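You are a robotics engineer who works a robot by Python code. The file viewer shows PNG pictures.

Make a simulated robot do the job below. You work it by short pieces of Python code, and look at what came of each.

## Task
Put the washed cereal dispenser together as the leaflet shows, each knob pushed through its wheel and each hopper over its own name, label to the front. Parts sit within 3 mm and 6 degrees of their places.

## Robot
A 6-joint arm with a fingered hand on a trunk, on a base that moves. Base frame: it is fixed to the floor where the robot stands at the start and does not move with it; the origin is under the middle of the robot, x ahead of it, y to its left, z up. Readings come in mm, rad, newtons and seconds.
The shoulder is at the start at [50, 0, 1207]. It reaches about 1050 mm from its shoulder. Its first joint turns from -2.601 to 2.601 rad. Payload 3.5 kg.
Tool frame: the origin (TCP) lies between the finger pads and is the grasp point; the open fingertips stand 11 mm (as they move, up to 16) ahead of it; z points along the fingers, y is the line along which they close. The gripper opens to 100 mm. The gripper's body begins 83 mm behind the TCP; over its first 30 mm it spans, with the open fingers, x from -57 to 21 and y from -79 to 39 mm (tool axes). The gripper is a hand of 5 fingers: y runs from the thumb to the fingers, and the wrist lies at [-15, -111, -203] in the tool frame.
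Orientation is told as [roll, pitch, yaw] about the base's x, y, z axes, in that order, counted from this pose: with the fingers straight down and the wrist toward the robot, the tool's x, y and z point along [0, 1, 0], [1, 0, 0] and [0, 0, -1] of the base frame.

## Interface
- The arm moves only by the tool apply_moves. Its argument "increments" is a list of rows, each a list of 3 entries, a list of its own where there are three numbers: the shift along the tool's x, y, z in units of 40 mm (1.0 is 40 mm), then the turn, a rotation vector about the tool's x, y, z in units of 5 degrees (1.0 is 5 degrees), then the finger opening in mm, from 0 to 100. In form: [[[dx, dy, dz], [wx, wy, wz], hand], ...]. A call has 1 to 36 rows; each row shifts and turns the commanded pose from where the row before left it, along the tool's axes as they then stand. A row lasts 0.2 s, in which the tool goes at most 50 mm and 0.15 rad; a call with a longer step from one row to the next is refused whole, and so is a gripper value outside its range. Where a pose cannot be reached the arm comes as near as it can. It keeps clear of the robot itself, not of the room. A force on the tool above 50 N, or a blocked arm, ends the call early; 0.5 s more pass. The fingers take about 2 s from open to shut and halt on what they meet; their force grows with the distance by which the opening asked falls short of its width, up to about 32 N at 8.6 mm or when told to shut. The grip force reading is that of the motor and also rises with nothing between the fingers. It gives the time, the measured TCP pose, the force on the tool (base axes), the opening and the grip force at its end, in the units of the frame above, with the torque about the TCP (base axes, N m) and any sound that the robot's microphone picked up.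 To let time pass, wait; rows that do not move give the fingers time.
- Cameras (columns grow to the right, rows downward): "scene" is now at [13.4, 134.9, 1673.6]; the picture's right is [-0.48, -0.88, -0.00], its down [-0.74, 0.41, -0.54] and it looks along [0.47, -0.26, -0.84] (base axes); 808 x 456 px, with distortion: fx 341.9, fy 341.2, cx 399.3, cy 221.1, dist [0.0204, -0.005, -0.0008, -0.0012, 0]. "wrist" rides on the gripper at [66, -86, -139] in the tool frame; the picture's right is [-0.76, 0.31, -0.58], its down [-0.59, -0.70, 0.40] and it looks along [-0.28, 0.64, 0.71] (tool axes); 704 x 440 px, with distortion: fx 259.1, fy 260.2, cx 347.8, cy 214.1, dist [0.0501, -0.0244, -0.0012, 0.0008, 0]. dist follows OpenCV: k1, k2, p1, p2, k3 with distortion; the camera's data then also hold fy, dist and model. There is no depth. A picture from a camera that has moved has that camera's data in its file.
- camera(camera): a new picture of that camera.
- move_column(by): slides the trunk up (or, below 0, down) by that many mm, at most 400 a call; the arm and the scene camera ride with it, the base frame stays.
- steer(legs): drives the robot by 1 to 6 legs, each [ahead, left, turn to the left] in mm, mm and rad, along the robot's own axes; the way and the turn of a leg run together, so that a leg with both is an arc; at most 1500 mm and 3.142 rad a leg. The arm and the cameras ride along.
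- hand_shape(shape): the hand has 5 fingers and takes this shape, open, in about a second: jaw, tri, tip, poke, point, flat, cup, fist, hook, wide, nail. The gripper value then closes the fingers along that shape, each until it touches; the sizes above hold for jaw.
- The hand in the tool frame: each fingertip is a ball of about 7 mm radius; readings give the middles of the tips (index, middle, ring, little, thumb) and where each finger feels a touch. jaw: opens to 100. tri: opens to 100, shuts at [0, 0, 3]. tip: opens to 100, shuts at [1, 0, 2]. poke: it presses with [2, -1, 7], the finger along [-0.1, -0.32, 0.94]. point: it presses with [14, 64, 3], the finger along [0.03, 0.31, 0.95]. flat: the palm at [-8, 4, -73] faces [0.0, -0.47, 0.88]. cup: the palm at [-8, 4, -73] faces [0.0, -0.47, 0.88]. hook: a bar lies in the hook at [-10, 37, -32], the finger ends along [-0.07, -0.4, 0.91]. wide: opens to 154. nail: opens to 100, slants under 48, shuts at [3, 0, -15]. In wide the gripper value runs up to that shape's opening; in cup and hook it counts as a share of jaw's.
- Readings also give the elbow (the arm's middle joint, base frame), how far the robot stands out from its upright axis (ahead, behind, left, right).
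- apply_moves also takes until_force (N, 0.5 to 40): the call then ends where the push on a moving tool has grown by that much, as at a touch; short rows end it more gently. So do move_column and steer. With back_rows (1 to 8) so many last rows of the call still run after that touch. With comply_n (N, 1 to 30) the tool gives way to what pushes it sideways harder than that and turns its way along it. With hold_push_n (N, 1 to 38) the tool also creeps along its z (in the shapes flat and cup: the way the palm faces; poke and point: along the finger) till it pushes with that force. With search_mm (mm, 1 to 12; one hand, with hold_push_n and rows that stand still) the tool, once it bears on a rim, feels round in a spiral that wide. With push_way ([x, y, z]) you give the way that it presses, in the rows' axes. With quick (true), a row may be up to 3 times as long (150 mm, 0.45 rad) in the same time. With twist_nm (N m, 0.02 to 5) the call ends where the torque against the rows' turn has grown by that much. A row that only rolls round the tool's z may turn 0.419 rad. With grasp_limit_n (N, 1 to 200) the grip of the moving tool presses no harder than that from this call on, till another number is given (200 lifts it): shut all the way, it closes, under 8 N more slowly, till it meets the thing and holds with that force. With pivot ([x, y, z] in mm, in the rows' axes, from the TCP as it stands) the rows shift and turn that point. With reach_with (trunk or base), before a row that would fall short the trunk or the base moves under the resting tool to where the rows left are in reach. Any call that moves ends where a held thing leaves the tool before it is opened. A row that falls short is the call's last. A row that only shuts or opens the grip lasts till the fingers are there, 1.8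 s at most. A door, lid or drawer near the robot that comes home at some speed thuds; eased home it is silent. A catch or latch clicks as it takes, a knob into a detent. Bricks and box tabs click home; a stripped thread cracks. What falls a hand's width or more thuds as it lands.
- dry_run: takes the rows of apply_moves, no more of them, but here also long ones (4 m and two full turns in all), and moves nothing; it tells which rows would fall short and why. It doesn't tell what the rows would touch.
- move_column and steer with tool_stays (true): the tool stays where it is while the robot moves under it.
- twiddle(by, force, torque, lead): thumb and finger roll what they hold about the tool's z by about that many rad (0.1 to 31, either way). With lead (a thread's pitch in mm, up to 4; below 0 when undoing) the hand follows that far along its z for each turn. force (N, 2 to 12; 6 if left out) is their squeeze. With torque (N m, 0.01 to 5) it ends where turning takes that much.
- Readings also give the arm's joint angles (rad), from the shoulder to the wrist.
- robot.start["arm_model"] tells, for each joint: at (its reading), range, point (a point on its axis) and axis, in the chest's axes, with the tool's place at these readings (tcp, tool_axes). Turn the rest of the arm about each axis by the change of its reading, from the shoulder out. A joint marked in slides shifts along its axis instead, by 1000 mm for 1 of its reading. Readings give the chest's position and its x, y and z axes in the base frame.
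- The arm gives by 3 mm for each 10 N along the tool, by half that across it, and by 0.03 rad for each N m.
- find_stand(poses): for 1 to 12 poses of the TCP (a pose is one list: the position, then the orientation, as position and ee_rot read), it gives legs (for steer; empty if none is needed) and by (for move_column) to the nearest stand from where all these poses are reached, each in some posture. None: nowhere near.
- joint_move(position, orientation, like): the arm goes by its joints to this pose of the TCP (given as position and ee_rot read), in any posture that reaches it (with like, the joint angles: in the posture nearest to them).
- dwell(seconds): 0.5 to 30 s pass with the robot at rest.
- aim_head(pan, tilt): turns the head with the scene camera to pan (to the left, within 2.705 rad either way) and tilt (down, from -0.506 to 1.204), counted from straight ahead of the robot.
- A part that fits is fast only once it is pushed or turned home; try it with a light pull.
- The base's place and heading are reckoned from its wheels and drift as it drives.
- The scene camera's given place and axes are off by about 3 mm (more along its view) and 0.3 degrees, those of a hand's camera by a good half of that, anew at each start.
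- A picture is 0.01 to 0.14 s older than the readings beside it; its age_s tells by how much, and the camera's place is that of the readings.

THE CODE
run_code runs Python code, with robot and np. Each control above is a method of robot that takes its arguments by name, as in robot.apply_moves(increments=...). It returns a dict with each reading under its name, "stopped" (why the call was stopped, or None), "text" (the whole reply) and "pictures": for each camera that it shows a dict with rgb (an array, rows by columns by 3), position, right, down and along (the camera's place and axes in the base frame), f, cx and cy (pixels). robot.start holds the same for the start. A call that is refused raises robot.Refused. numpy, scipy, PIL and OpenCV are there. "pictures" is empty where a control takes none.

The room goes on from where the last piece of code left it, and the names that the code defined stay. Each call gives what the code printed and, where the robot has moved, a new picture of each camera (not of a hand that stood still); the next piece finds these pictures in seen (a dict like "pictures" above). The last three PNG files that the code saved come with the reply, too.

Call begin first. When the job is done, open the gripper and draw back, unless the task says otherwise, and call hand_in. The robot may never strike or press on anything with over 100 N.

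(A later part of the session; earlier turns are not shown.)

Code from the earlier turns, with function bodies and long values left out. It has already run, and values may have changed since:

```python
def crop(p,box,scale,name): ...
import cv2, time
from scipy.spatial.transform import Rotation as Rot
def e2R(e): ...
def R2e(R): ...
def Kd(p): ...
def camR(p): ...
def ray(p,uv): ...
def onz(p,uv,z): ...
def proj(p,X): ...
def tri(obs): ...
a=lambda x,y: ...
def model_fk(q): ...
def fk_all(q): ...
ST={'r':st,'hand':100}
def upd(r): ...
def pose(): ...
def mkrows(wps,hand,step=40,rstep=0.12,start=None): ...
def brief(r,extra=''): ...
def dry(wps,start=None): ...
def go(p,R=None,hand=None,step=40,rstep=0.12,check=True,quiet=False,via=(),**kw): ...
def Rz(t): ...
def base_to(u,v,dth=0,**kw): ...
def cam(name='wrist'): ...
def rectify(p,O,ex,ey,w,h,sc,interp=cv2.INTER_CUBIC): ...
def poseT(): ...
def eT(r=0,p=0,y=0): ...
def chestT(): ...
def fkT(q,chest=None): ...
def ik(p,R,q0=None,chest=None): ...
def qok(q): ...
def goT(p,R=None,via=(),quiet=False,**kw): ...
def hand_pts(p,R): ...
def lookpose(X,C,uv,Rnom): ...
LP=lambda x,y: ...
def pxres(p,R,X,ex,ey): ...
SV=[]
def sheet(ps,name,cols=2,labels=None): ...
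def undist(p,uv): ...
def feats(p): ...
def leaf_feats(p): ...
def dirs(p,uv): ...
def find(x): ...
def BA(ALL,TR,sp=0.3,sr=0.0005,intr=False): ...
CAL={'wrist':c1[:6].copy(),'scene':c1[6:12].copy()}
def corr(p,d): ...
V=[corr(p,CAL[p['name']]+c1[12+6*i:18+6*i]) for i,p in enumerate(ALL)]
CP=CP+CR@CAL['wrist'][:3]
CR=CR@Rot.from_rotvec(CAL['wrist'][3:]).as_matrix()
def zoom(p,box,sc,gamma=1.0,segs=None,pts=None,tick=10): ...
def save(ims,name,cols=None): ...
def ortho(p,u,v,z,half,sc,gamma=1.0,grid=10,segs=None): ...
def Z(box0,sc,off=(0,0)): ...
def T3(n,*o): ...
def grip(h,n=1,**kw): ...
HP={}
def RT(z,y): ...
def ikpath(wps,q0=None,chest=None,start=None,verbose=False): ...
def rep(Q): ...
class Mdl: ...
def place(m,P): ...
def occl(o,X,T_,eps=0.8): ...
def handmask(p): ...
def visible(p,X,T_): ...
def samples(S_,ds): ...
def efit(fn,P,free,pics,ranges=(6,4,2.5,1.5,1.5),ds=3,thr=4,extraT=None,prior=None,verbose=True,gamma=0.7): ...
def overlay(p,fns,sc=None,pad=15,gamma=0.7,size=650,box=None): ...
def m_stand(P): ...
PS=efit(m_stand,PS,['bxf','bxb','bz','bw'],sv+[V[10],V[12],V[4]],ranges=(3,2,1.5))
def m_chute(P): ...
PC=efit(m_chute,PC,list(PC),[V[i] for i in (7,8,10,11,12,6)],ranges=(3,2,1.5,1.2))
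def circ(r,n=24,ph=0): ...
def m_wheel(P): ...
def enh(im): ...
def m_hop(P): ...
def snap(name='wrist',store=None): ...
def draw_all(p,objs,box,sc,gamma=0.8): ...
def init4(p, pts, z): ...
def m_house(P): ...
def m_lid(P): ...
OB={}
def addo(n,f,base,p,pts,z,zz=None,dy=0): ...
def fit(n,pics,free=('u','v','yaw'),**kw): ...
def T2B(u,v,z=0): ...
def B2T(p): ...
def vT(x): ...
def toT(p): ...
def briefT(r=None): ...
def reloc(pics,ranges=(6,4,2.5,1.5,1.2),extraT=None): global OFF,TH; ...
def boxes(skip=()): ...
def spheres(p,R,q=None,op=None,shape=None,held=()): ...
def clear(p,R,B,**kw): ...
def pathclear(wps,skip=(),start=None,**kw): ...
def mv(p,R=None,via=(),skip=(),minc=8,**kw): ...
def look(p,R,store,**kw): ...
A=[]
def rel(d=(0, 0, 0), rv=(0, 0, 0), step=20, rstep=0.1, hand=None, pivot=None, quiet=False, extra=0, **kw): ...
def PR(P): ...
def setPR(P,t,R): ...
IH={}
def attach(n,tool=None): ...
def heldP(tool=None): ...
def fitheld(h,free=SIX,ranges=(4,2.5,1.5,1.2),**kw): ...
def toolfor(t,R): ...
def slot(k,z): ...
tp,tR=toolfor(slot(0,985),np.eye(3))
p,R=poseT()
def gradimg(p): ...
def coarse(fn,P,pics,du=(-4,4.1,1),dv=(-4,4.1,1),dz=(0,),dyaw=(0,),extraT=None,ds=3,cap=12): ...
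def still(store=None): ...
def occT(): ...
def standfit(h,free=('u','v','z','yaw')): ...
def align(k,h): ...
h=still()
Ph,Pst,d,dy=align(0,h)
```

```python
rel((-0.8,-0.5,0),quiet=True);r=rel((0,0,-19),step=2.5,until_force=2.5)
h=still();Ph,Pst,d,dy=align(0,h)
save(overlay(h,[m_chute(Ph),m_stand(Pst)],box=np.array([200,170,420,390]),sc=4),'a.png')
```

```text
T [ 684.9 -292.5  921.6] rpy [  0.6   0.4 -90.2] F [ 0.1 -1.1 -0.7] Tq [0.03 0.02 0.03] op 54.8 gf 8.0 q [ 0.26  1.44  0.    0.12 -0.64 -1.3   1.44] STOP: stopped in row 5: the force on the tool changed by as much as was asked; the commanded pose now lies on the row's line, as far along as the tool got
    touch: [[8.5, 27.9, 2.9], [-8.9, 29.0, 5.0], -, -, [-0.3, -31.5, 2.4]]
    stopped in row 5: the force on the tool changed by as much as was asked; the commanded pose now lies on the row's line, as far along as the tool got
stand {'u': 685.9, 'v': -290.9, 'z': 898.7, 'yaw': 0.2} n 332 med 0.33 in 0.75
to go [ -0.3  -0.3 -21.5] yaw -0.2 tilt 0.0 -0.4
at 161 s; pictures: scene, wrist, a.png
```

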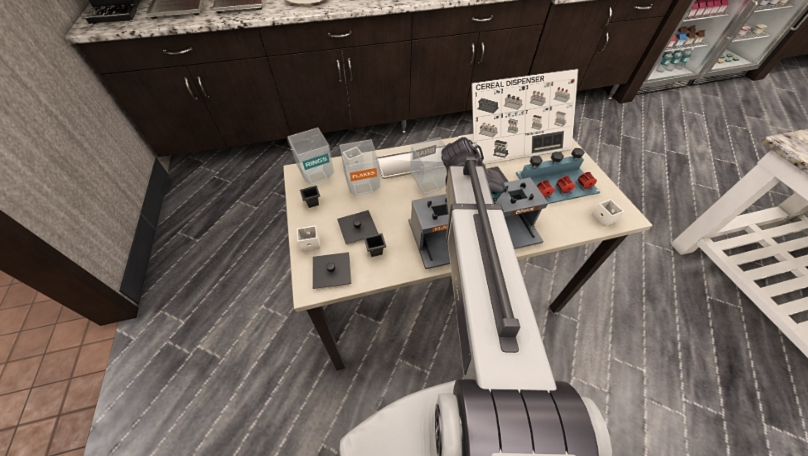

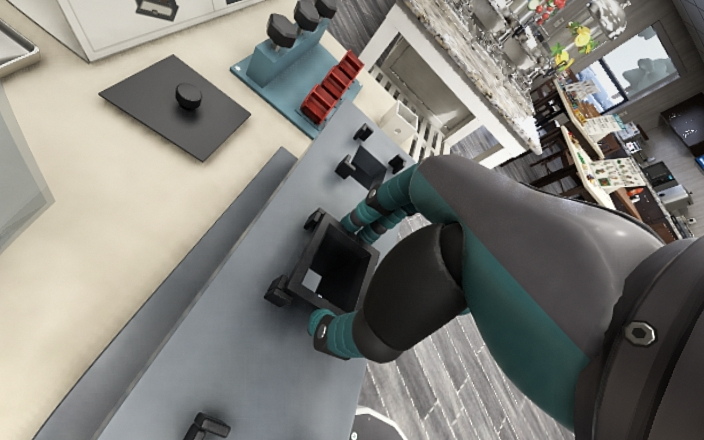

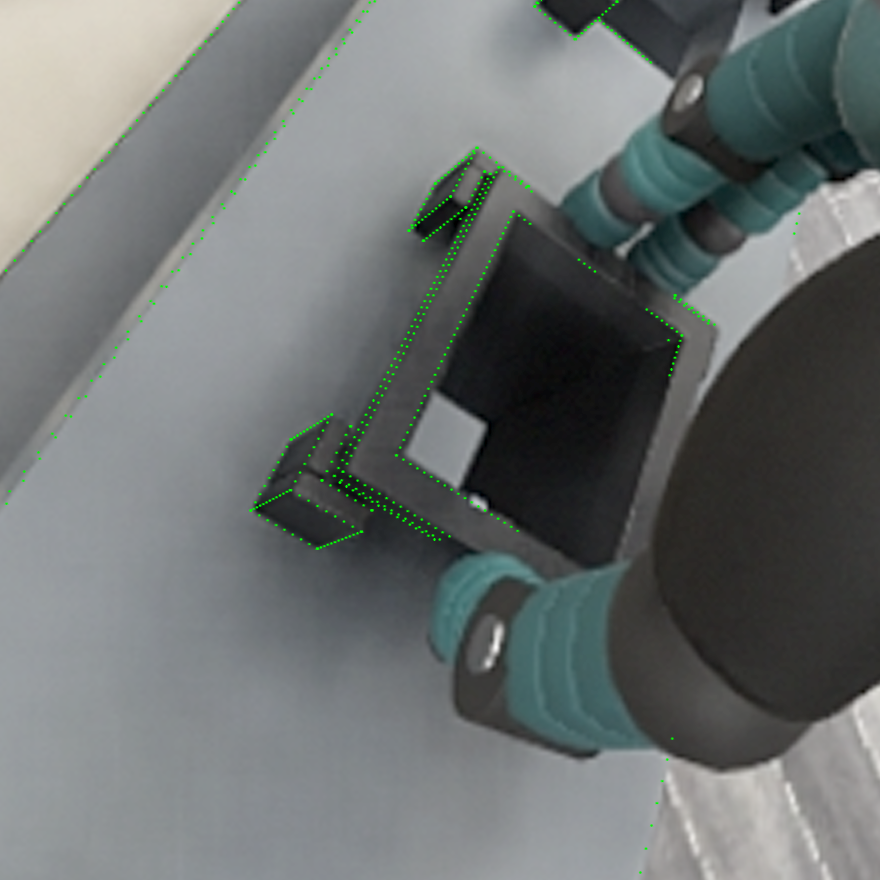

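```python
import re
def mforce(r=None):
    r=r or ST['r'];return vT(r['mean force']) if 'mean force' in r else vT(r['wrist_force'])
def probe(d,n,lim=2.0):
    for i in range(n):
        rel(d,quiet=True);r=upd(robot.dwell(seconds=0.6));F=mforce();p,R=poseT()
        print(p.round(1),'F',F.round(1),'Tq',vT(r['wrist_torque']).round(2),'op',r['opening'])
        if np.linalg.norm(F)>lim: return False
    return True
print(mforce())
probe((0,0,-1),7)
h=snap();Ph,Pst,d,dy=align(0,h)
save(overlay(h,[m_chute(Ph),m_stand(Pst)],box=np.array([200,170,420,390]),sc=4),'a.png')
```

```text
[-0.09 -0.24 -0.64]
[ 684.7 -292.4  921.7] F [ 1.1 -0.6 -0.4] Tq [-0.03 -0.01  0.04] op 54.8
[ 684.8 -292.6  921.3] F [ 0.2 -0.2 -0.1] Tq [-0.06 -0.    0.03] op 54.8
[ 683.8 -291.7  920.5] F [ 0.7 -2.   0.6] Tq [ 0.01 -0.01  0.03] op 54.9
stand {'u': 686.9, 'v': -291.0, 'z': 898.6, 'yaw': 0.1} n 353 med 0.29 in 0.78
to go [  1.8  -1.1 -20.4] yaw -0.2 tilt 0.0 -0.4
at 164 s; pictures: scene, wrist, a.png
```

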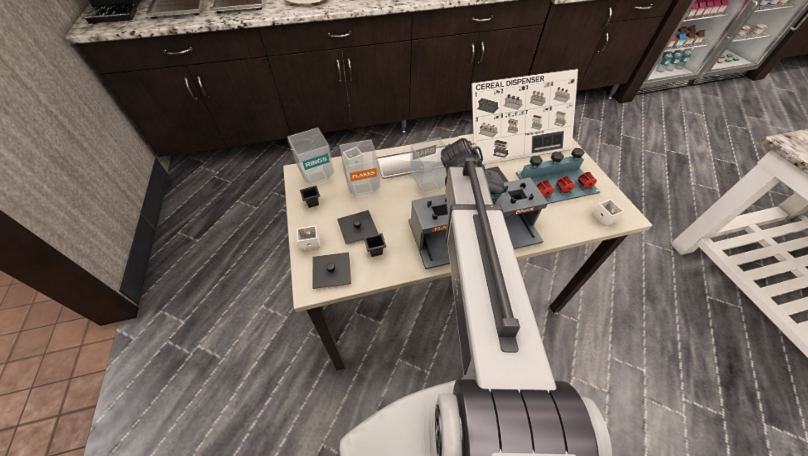

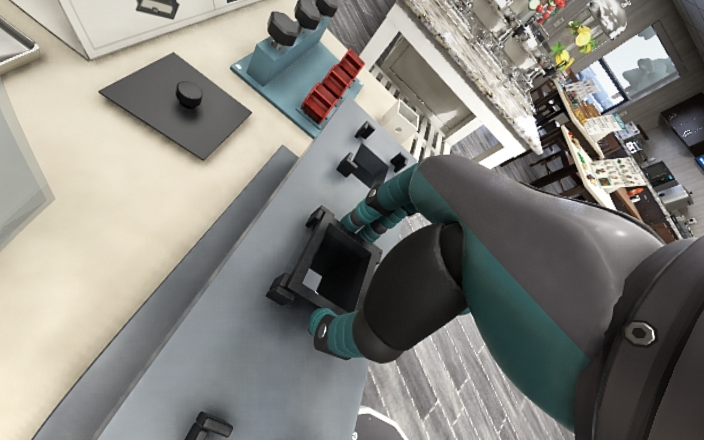

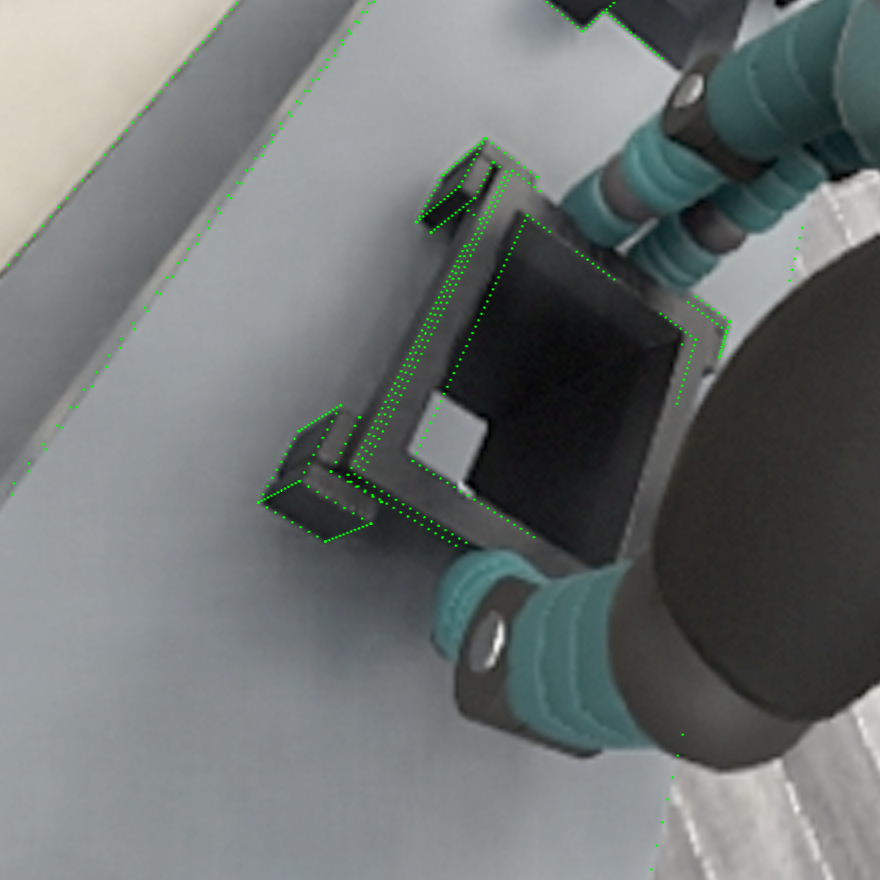

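```python
L=[]
for p in A+list(HP.values())+[h]:
    tp,tR=p['tool'];L.append(np.r_[tR.T@(p['position']-tp)-CP,np.degrees(Rot.from_matrix(CR.T@tR.T@camR(p)).as_rotvec())])
L=np.array(L);print(L[[0,1,2,3,4,5,6,7,-2,-1]]);print(np.median(L,0))
r=robot.camera(camera='wrist');print(r.keys());print(r['text'])
```

```text
[[-1.26 -1.12  0.52  0.1   0.21  0.33]
 [-0.85 -0.91  0.73  0.06  0.27  0.19]
 [-0.73 -1.25  2.61  0.08  0.35  0.16]
 [-0.07 -0.75 -0.15  0.09  0.38  0.17]
 [ 0.19 -1.    1.09 -0.1   0.38  0.39]
 [ 0.18 -0.68 -0.18 -0.07  0.17  0.13]
 [-0.37 -0.5   0.79  0.01  0.15  0.29]
 [-0.37 -0.5   0.79  0.01  0.15  0.3 ]
 [-0.1  -0.5   0.92 -0.02  0.22  0.23]
 [ 0.46 -0.09  1.2  -0.03  0.27  0.15]]
[-0.37 -0.5   0.79  0.01  0.15  0.3 ]
dict_keys(['stopped', 'text', 'taken', 'pictures'])
taken
at 164 s; pictures: none, as the robot has not moved
```

```python
L=[]
for p in A+[corr(p,CAL['wrist']) for p in SV]+[h,HP['tri',0]]:
    tp,tR=p['tool'];L.append(np.r_[tR.T@(p['position']-tp),Rot.from_matrix(CR.T@tR.T@camR(p)).as_rotvec()])
L=np.array(L);print(L.mean(0),L.std(0)*[1,1,1,57,57,57]);CP=L[:,:3].mean(0);CR=CR@Rot.from_rotvec(L[:,3:].mean(0)).as_matrix()
def snap(name='wrist',store=None):
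    r=robot.camera(camera=name);p=toT(r['pictures'][name]);p['name']=name
    p['tips']=ST['r']['fingertips'];p=corr(p,CAL[name])
    if name=='wrist': tR=camR(p)@CR.T;p['tool']=(p['position']-tR@CP,tR)
    else: p['tool']=poseT()
    if store is not None: store.append(p)
    return p
probe((0.2,-0.7,0),1,5);probe((0,0,-1.5),6)
h=snap();fitheld(h,('u','v'),ranges=(2.5,1.5));Ph,Pst,d,dy=align(0,h)
save(overlay(h,[m_chute(Ph),m_stand(Pst)],box=np.array([200,170,420,390]),sc=4),'a.png')
```

```text
[  67.4   -86.19 -137.07   -0.      0.      0.  ] [0.83 0.67 0.77 0.07 0.07 0.06]
[ 685.5 -292.8  920.3] F [-0.1  0.  -0.2] Tq [-0.01 -0.01  0.02] op 54.8
[ 684.4 -292.   919.4] F [-0.2  0.2  0.2] Tq [-0.01  0.01  0.02] op 54.8
[ 684.9 -292.3  917.6] F [-1.   0.1 -0.1] Tq [-0.06  0.01  0.03] op 55.2
[ 684.5 -292.   916.2] F [-0.9 -0.5  0.2] Tq [0.   0.   0.03] op 55.2
[ 684.2 -293.9  914.2] F [-1.5 -0.1  0.4] Tq [0.01 0.01 0.01] op 55.2
[ 683.8 -291.3  912.7] F [ 0.2 -0.1  0.4] Tq [-0.01 -0.   -0.03] op 55.2
[ 683.9 -291.4  912.5] F [-0.6 -0.1  1.7] Tq [-0.09  0.02  0.01] op 55.2
held {'u': 685.2, 'v': -290.1} n 102 med 0.46 in 0.59
  in tool [ 1.9 -1.6  1.5]
stand {'u': 685.6, 'v': -289.9, 'z': 898.4, 'yaw': 0.0} n 334 med 0.26 in 0.81
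to go [  0.4   0.1 -12.1] yaw -0.2 tilt -0.0 -0.3
at 172 s; pictures: scene, wrist, a.png
```

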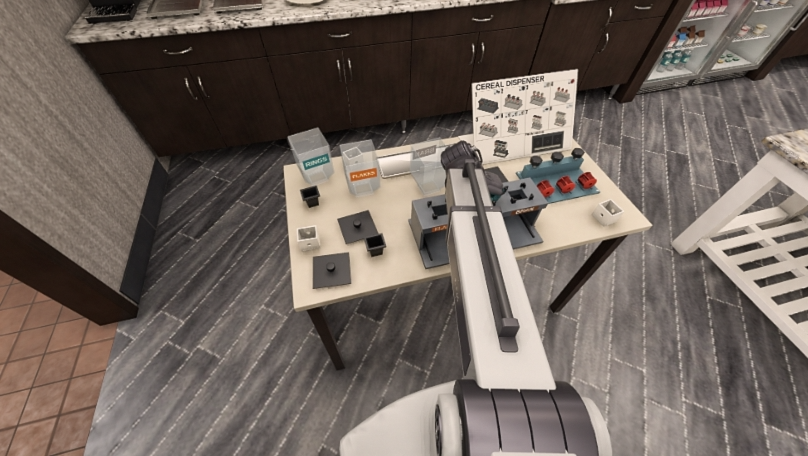

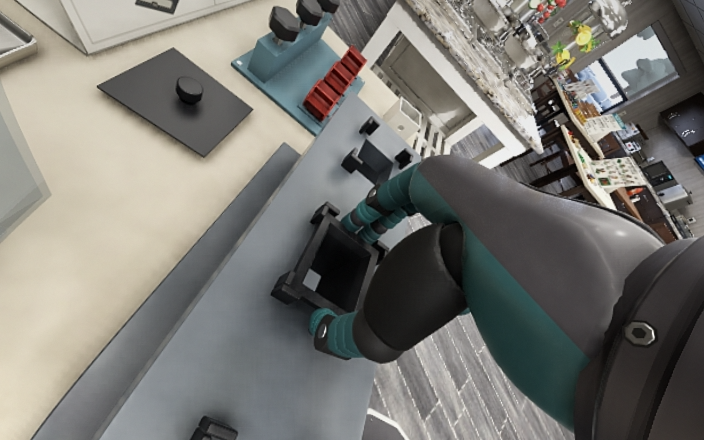

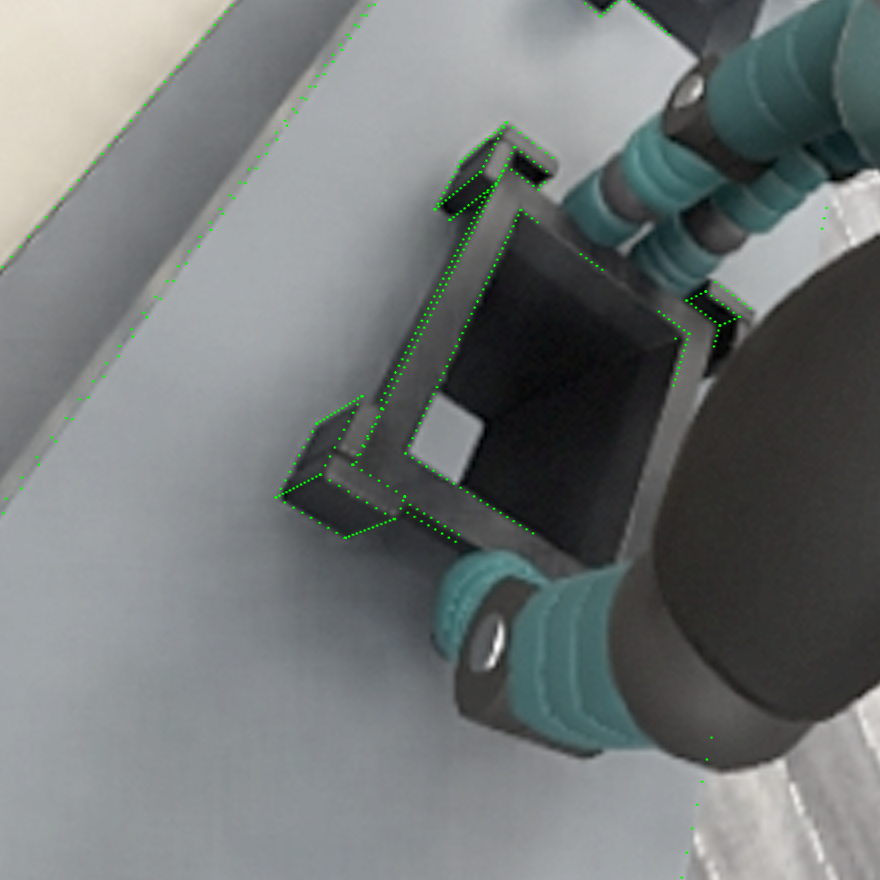

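```python
def release(op,up=40,n=3):
    r=grip(op,n);briefT();ST['held']=();r=rel((0,0,up),step=10,until_force=5,quiet=True)
    if r['stopped']: briefT()
def detach(t,R=np.eye(3)):
    OB[IH['n']]=(IH['f'],setPR(IH['P'],t,R));IH.clear()
release(68);detach(slot(0,901.7))
B=[];look((700,-380,990),eT(0,0,-40),B,via=[((690,-295,990),poseT()[1])]);look((690,-390,980),eT(0,0,0),B)
for b in B:
    Pst=standfit(b);print('chute',end=' ');P=efit(m_chute,dict(OB['chB'][1],u=Pst['u'],v=Pst['v'],z=Pst['z']+3),['u','v','yaw','z'],[b],ranges=(2,1.5),extraT=m_stand(Pst)[1][12:])
save([zoom(b,tuple(np.r_[proj(b,slot(0,902))[0]-70,proj(b,slot(0,902))[0]+70]),5,0.6) for b in B],'a.png')
```

```text
T [ 683.4 -293.8  912.4] rpy [  0.5   0.5 -90.3] F [ 0.6 -0.7  1.2] Tq [ 0.05 -0.02  0.01] op 70.3 gf 0.0 q [ 0.27  1.42  0.    0.12 -0.64 -1.28  1.46] 
    mean force: [0.21, 0.06, 2.18]
    touch: [-, -, -, -, [4.4, -45.5, 12.0]]
stand {'u': 686.8, 'v': -290.7, 'z': 898.7, 'yaw': 0.1} n 346 med 0.37 in 0.75
chute {'u': 686.4, 'v': -290.1, 'yaw': 0.2, 'z': 906.1} n 130 med 0.23 in 0.85
stand {'u': 687.3, 'v': -292.1, 'z': 898.6, 'yaw': 0.0} n 490 med 0.27 in 0.76
chute {'u': 686.7, 'v': -291.7, 'yaw': 0.1, 'z': 906.9} n 158 med 0.23 in 0.68
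at 180 s; pictures: scene, wrist, a.png
```

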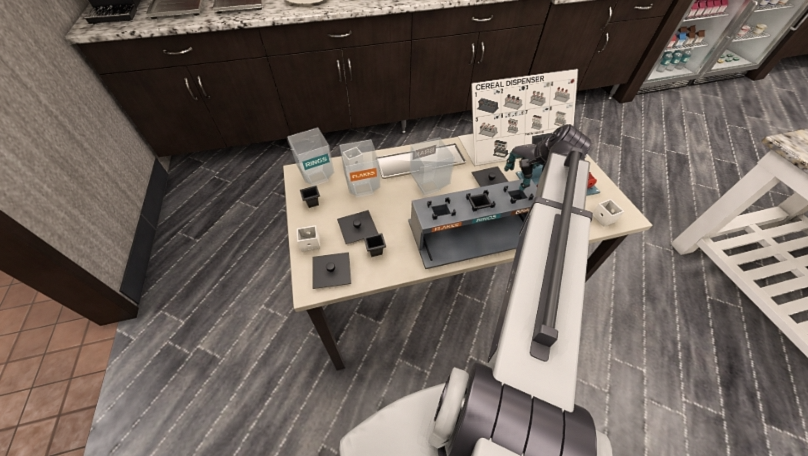

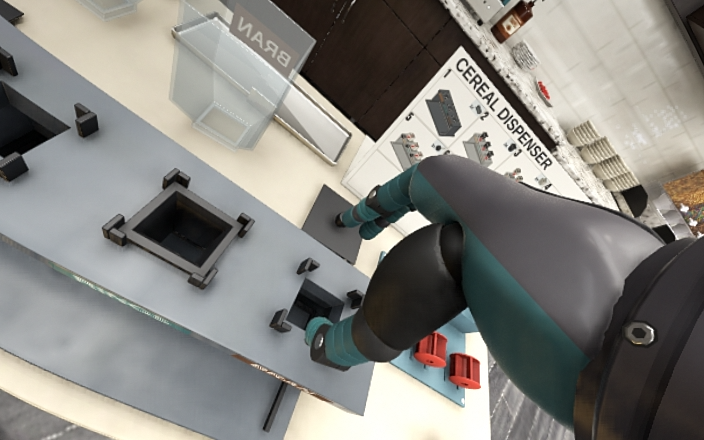

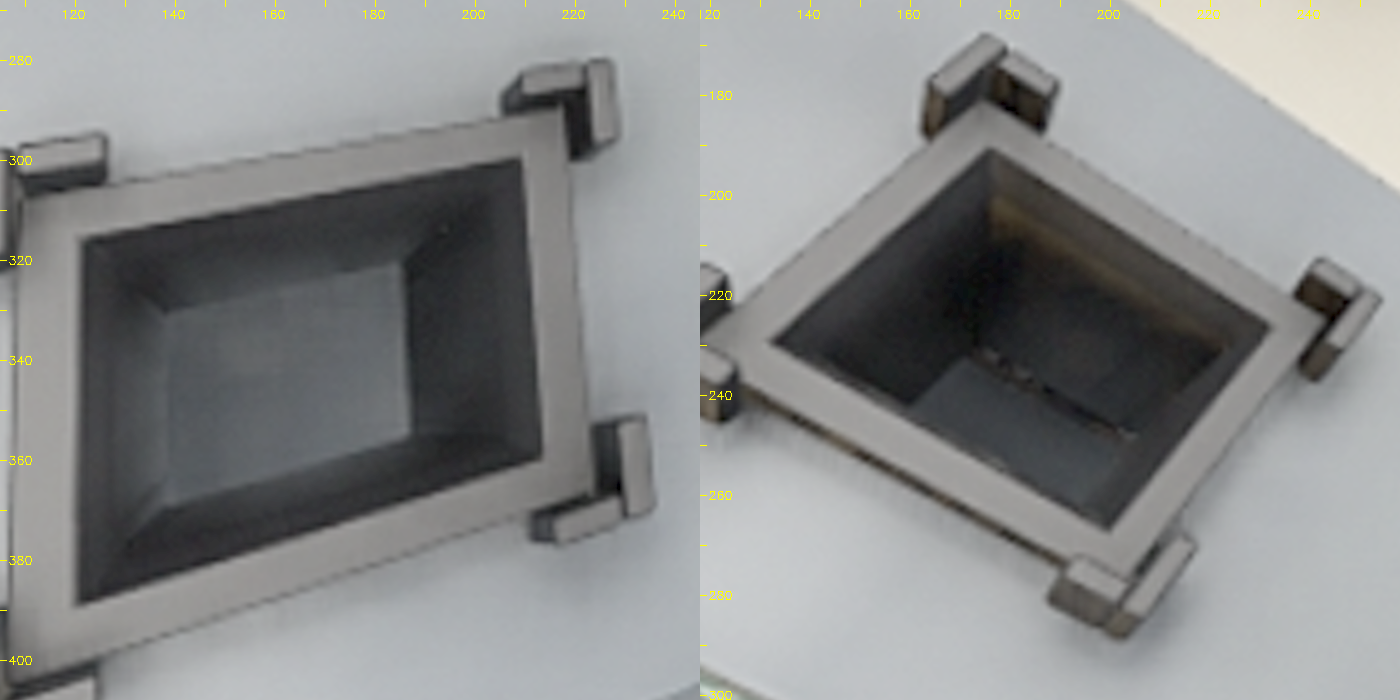

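```python
def zoomat(p,X,half,sc,gamma=0.6,**kw):
    c=proj(p,X)[0];return zoom(p,tuple(np.r_[c-half,c+half]),sc,gamma,**kw)
P=PC
def rsegs(P,a_,b_,z):
    m=Mdl();m.loop(m.rect(-a_,a_,-b_,b_,z));return place(m,P)[0]
save([zoomat(V[8],(851,-84,795),45,8,0.45),zoomat(V[7],(851,-84,795),30,12,0.45),zoomat(A[3],(939,214,795),45,8,0.45),zoomat(V[11],(939,214,795),45,8,0.45)],'a.png',2)
```

```text
at 180 s; pictures: a.png
```

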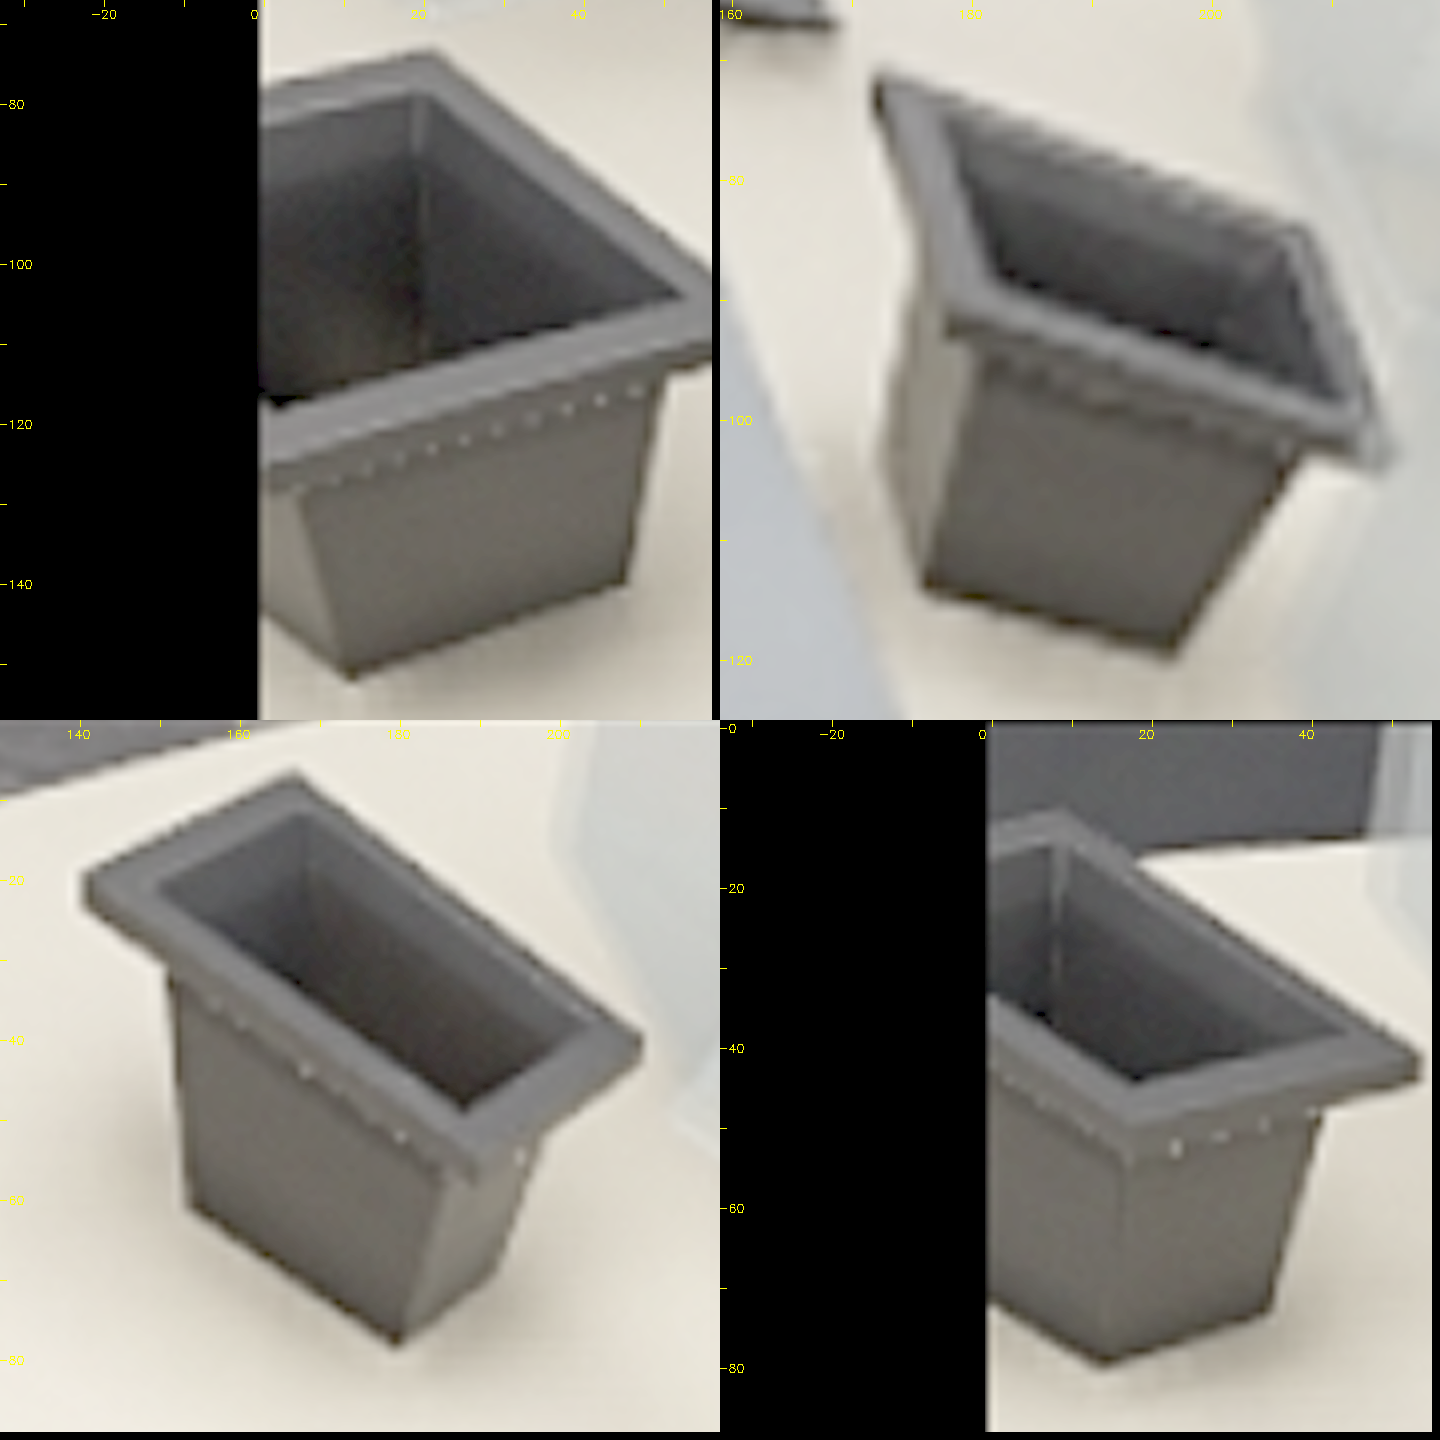

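```python
t,R=PR(PC)
def onplane(p,uv,X0,n):
    o,v=ray(p,uv);return o+v*((np.array(X0)-o)@n)/(v@n)
for hw in (21,22,23):
    print(hw,[ (R.T@(onplane(V[8],uv,t+R@np.array([-hw,0,0]),R[:,0])-t)).round(1) for uv in [(12.9,125.7),(42,116.9)]])
print((R.T@(onplane(V[8],(19.0,86.5),t+R@np.array([20,0,0]),R[:,0])-t)).round(1),(R.T@(onplane(V[8],(19.6,78.5),t+R@np.array([20,0,0]),R[:,0])-t)).round(1))
```

```text
21 [array([-21. ,  15.4, -12.4]), array([-21. , -11.7, -12.2])]
22 [array([-22. ,  16. , -11.1]), array([-22. , -11. , -10.9])]
23 [array([-23. ,  16.7,  -9.8]), array([-23. , -10.2,  -9.6])]
[ 20.  -22.8 -11.2] [ 20.  -24.   -0.8]
at 180 s; pictures: none, as the robot has not moved
```

```python
P=efit(m_chute,dict(PC,ft=6.5),['u','v','z','yaw','ft','ta','tb','ba','bb'],[V[i] for i in (7,8,11,12,6)],ranges=(1.5,1.2,1))
P2=efit(m_chute,dict(OB['chA'][1],ft=6.5),['u','v','z','yaw','ft','ta','tb','ba','bb'],[A[3]],ranges=(1.5,1.2,1))
Pst=standfit(B[1]);Pc=dict(OB['chB'][1],u=Pst['u'],v=Pst['v'],z=906,ft=6.5)
Pc=efit(m_chute,Pc,['u','v','z','yaw','rx','ry'],[B[1]],ranges=(2,1.5,1.2),extraT=m_stand(Pst)[1])
look((640,-330,900+75),eT(0,-25,10),B)
save([overlay(V[8],m_chute(P)),overlay(A[3],m_chute(P2)),zoomat(B[2],slot(0,902),70,5)],'a.png')
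```

```text
{'u': 851.8, 'v': -84.8, 'z': 815.9, 'yaw': 85.4, 'ft': 5.5, 'ta': 18.8, 'tb': 22.9, 'ba': 15.9, 'bb': 17.8} n 908 med 0.18 in 0.92
{'u': 942.0, 'v': 215.2, 'z': 814.4, 'yaw': 6.9, 'ft': 5.6, 'ta': 17.8, 'tb': 23.1, 'ba': 16.1, 'bb': 18.2} n 225 med 0.13 in 0.98
stand {'u': 687.3, 'v': -292.1, 'z': 898.6, 'yaw': 0.0} n 490 med 0.27 in 0.76
{'u': 687.7, 'v': -291.3, 'z': 904.8, 'yaw': 0.2, 'rx': 0.2, 'ry': -0.5} n 142 med 0.16 in 0.94
at 182 s; pictures: scene, wrist
```

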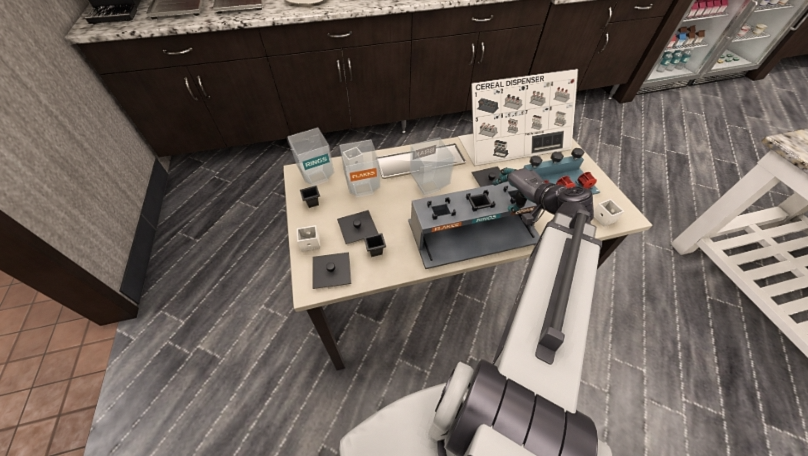

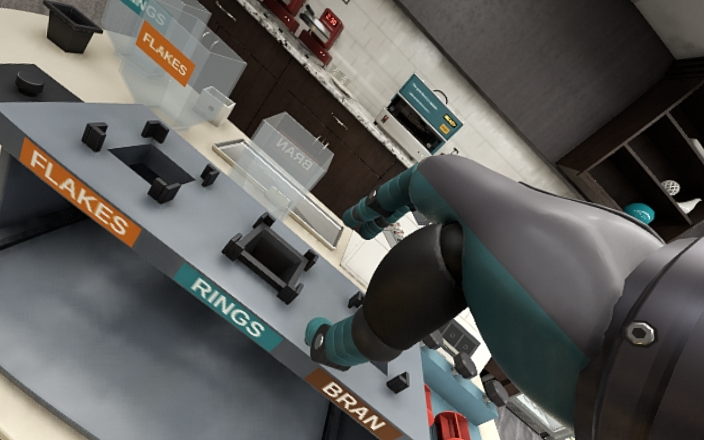

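```python
CH=dict(ft=6,ta=19,tb=23,ba=16,bb=18)
for n in ('chA','chB','chC'): OB[n][1].update(CH)
OB['chB'][1]['z']=904.7
def fitone(n,h,free=('u','v','yaw'),rng=4,show=True,**kw):
    f,P=OB[n];P=coarse(f,P,[h],(-rng,rng+.1,0.7),(-rng,rng+.1,0.7));print(n,end=' ');P=efit(f,P,list(free),[h],ranges=(2,1.5,1.2),**kw);OB[n]=(f,P)
    if show: save(overlay(h,f(P),pad=30),'a.png')
    return P
P=OB['chC'][1];R=eT(0,0,P['yaw'])
print(ik(np.array([P['u'],P['v'],816]),R),ik(np.array([P['u'],P['v'],850]),R))
grip(68)
h=look((P['u'],P['v'],845),R,None,via=[((700,-300,1000),eT()),((725,20,990),R),((700,P['v'],900),R)]);briefT()
P=fitone('chC',h);print(h['tool'][0])
```

```text
[-0.11  1.19  0.    0.03 -0.09 -0.55  0.14] [-0.1   1.26  0.    0.02 -0.08 -0.61  0.13]
T [680.5  38.4 846.7] rpy [-0.2  0.   1.6] F [ 0.3 -0.6  0.2] Tq [-0.01 -0.02 -0.01] op 68.0 gf 0.1 q [-0.1   1.25  0.    0.02 -0.08 -0.61  0.12] 
    mean force: [0.25, 0.0, 0.38]
chC {'u': 681.5, 'v': 39.8, 'yaw': 1.1} n 157 med 0.27 in 0.82
[680.65  38.23 846.21]
at 188 s; pictures: scene, wrist, a.png
```

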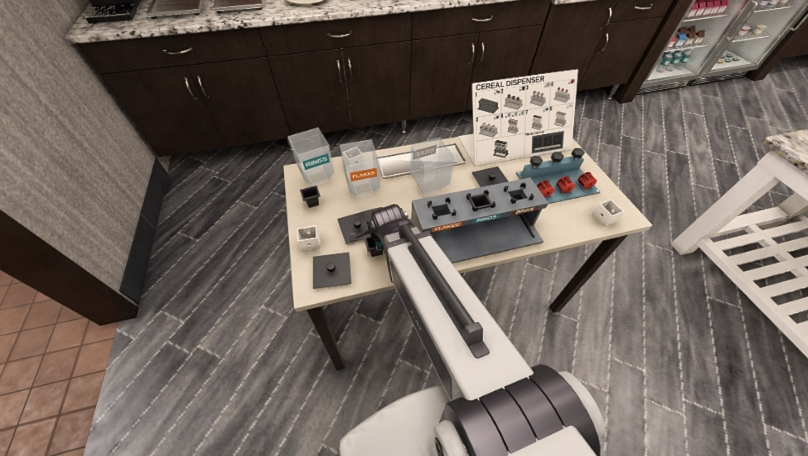

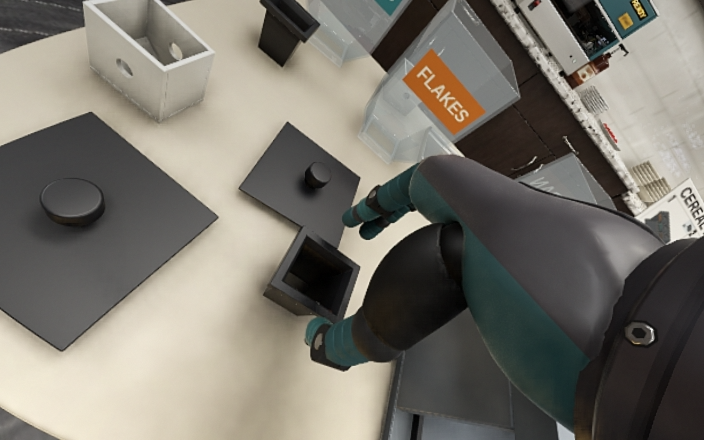

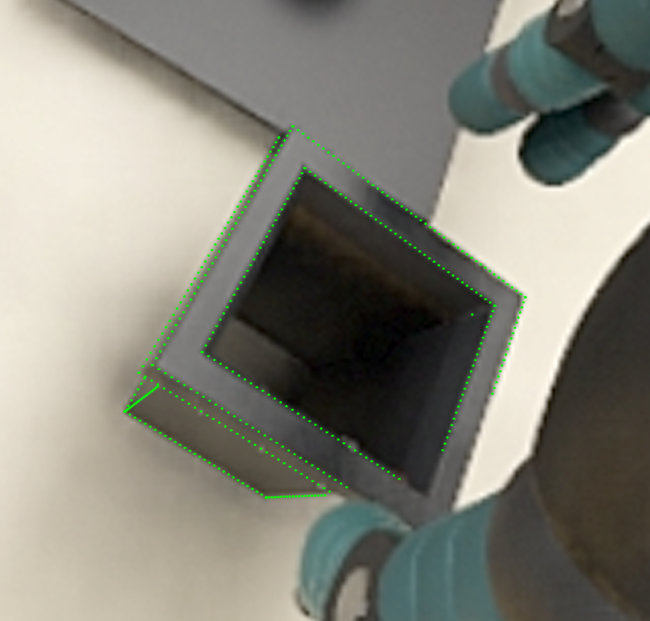

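```python
def pick(n,h,tcp,close,lim=8,lift=25,dyaw=0):
    tp,tR=h['tool'];d=np.array(tcp)-tp
    rel((d[0],d[1],0),(0,0,dyaw),quiet=True);r=rel((0,0,d[2]),step=10,until_force=4,quiet=True)
    if r['stopped']: briefT();raise RuntimeError('touch on the way down')
    h0=still();print('tool',h0['tool'][0].round(1))
    r=grip(close,3,grasp_limit_n=lim);briefT()
    attach(n,h0['tool'])
    r=rel((0,0,lift),step=8);return still()
R=poseT()[1]
h=pick('chC',h,np.array([P['u'],P['v'],816.3])+R[:,1]*1.5,42)
Ph=fitheld(h,('u','v','yaw','rx','ry'));save(overlay(h,m_chute(Ph),pad=30),'a.png')
ST['held']=[((0,0,15),38),((0,0,42),24)]
tp,tR=toolfor(slot(-1,985),np.eye(3));p,R=poseT()
h=look(tp,tR,None,via=[((700,40,900),R),((730,30,1010),R),((700,-300,1010),tR)],minc=3);briefT()
Ph,Pst,d,dy=align(-1,h)
save(overlay(h,[m_chute(Ph),m_stand(Pst)],box=np.array([150,170,420,390]),sc=4),'b.png')
```

```text
tool [682.7  39.9 814.2]
T [682.   40.6 815.6] rpy [-0.2  0.   1.6] F [-0.5  1.1  0.4] Tq [-0.    0.01  0.  ] op 46.1 gf 7.7 q [-0.11  1.19  0.    0.03 -0.09 -0.55  0.14] 
    mean force: [0.1, 0.03, 0.23]
    touch: [[9.7, 23.8, 2.7], [-8.0, 23.4, 2.2], -, -, [0.3, -28.0, 3.4]]
T [683.   40.1 838.5] rpy [-0.2  0.1  1.6] F [-0.4 -0.3 -0.1] Tq [ 0.03 -0.04  0.  ] op 46.0 gf 7.9 q [-0.1   1.24  0.    0.02 -0.08 -0.6   0.13] 
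    touch: [[9.3, 23.3, 3.2], [-8.5, 24.5, 4.1], -, -, [0.4, -28.3, 2.9]]
held {'u': 679.4, 'v': 40.1, 'yaw': 1.1, 'rx': 1.2, 'ry': -0.1} n 112 med 0.21 in 0.87
  in tool [-0.4 -2.8 -1.6]
Traceback (most recent call last):
  File "code53", line 15, in <module>
    h=look(tp,tR,None,via=[((700,40,900),R),((730,30,1010),R),((700,-300,1010),tR)],minc=3);briefT()
  File "code35", line 3, in look
    mv(p,R,quiet=True,**kw);upd(robot.dwell(seconds=0.5));return snap(store=store)
    ~~^^^^^^^^^^^^^^^^^^^^^
  File "code34", line 76, in mv
    if c[0]<minc: raise RuntimeError('clearance %s'%(c,))
                  ^^^^^^^^^^^^^^^^^^^^^^^^^^^^^^^^^^^^^^^
RuntimeError: clearance (2.2, 'brk-1', [0.0, 0.0, 42.0], [689.0, -418.0, 983.0])
at 194 s; pictures: scene, wrist, a.png
```

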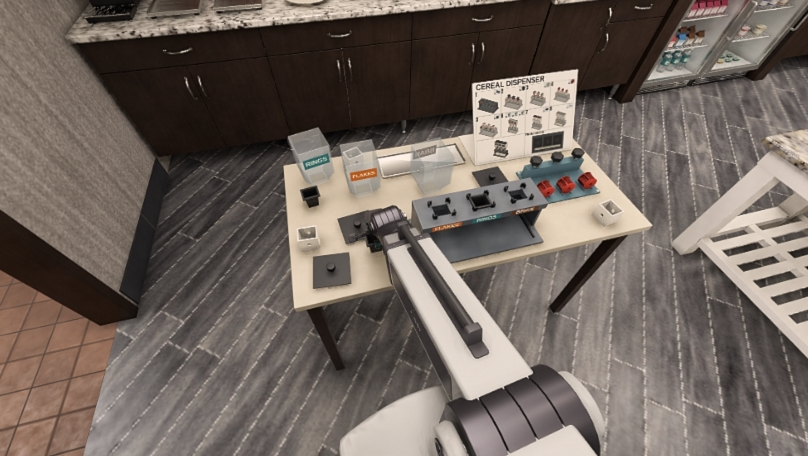

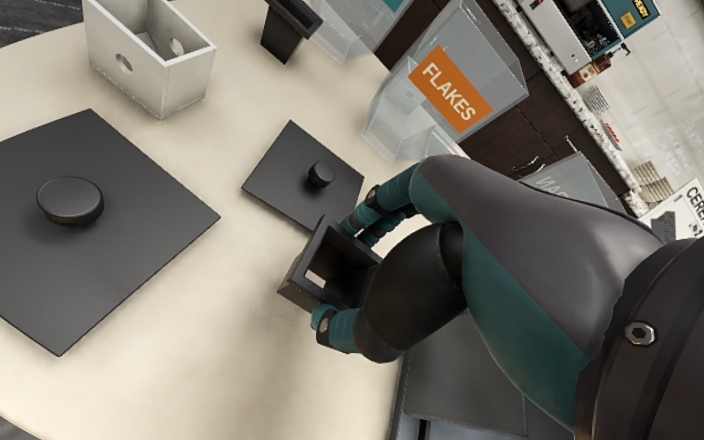

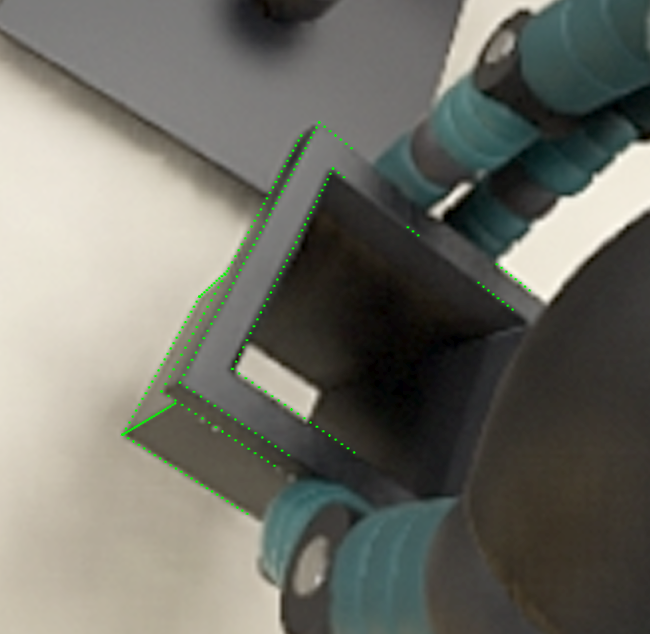

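```python
IH['t']=np.array([-0.9,-2.1,-0.5]);fitheld(h,('u','v','yaw','rx','ry'),ranges=(1.5,1.2))
tp,tR=toolfor(slot(-1,990),np.eye(3));p,R=poseT()
h=look(tp,tR,None,via=[((700,40,900),R),((730,30,1010),R),((700,-300,1010),tR)],minc=3);briefT()
Ph,Pst,d,dy=align(-1,h)
rel((d[0],d[1],0),(0,0,dy),quiet=True);r=rel((0,0,d[2]+29),step=10,until_force=4)
h=still();Ph,Pst,d,dy=align(-1,h)
save(overlay(h,[m_chute(Ph),m_stand(Pst)],box=np.array([150,170,420,390]),sc=4),'a.png')
```

```text
held {'u': 680.0, 'v': 39.8, 'yaw': 1.3, 'rx': 1.3, 'ry': 0.0} n 109 med 0.21 in 0.89
  in tool [-0.7 -2.2 -0.5]
T [ 690.6 -416.3  990.3] rpy [-1.3  0.2  0.4] F [-0.1 -0.7  0.8] Tq [-0.03 -0.03 -0.04] op 46.0 gf 8.2 q [ 0.69  1.55  0.    0.15  0.44 -1.06 -0.83] 
    mean force: [0.14, -0.12, -0.36]
    touch: [[9.1, 23.3, 3.0], [-8.4, 24.5, 2.8], -, -, [0.7, -28.2, 3.2]]
stand {'u': 685.7, 'v': -292.1, 'z': 898.9, 'yaw': -0.1} n 450 med 0.32 in 0.74
to go [ -1.2  -0.2 -90.6] yaw -0.1 tilt 0.1 0.1
T [ 686.6 -415.9  929. ] rpy [-1.3  0.2  0.4] F [ 1.   0.5 -0.4] Tq [-0.02 -0.01 -0.02] op 45.3 gf 7.7 q [ 0.7   1.45  0.    0.15  0.47 -0.98 -0.88] 
    touch: [[9.0, 24.0, 3.3], [-9.2, 24.2, 3.2], -, -, [0.3, -27.6, 2.7]]
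stand {'u': 684.8, 'v': -292.4, 'z': 898.3, 'yaw': -0.1} n 346 med 0.38 in 0.73
to go [  1.9   0.2 -30.6] yaw -0.2 tilt 0.1 0.2
at 203 s; pictures: scene, wrist, a.png
```

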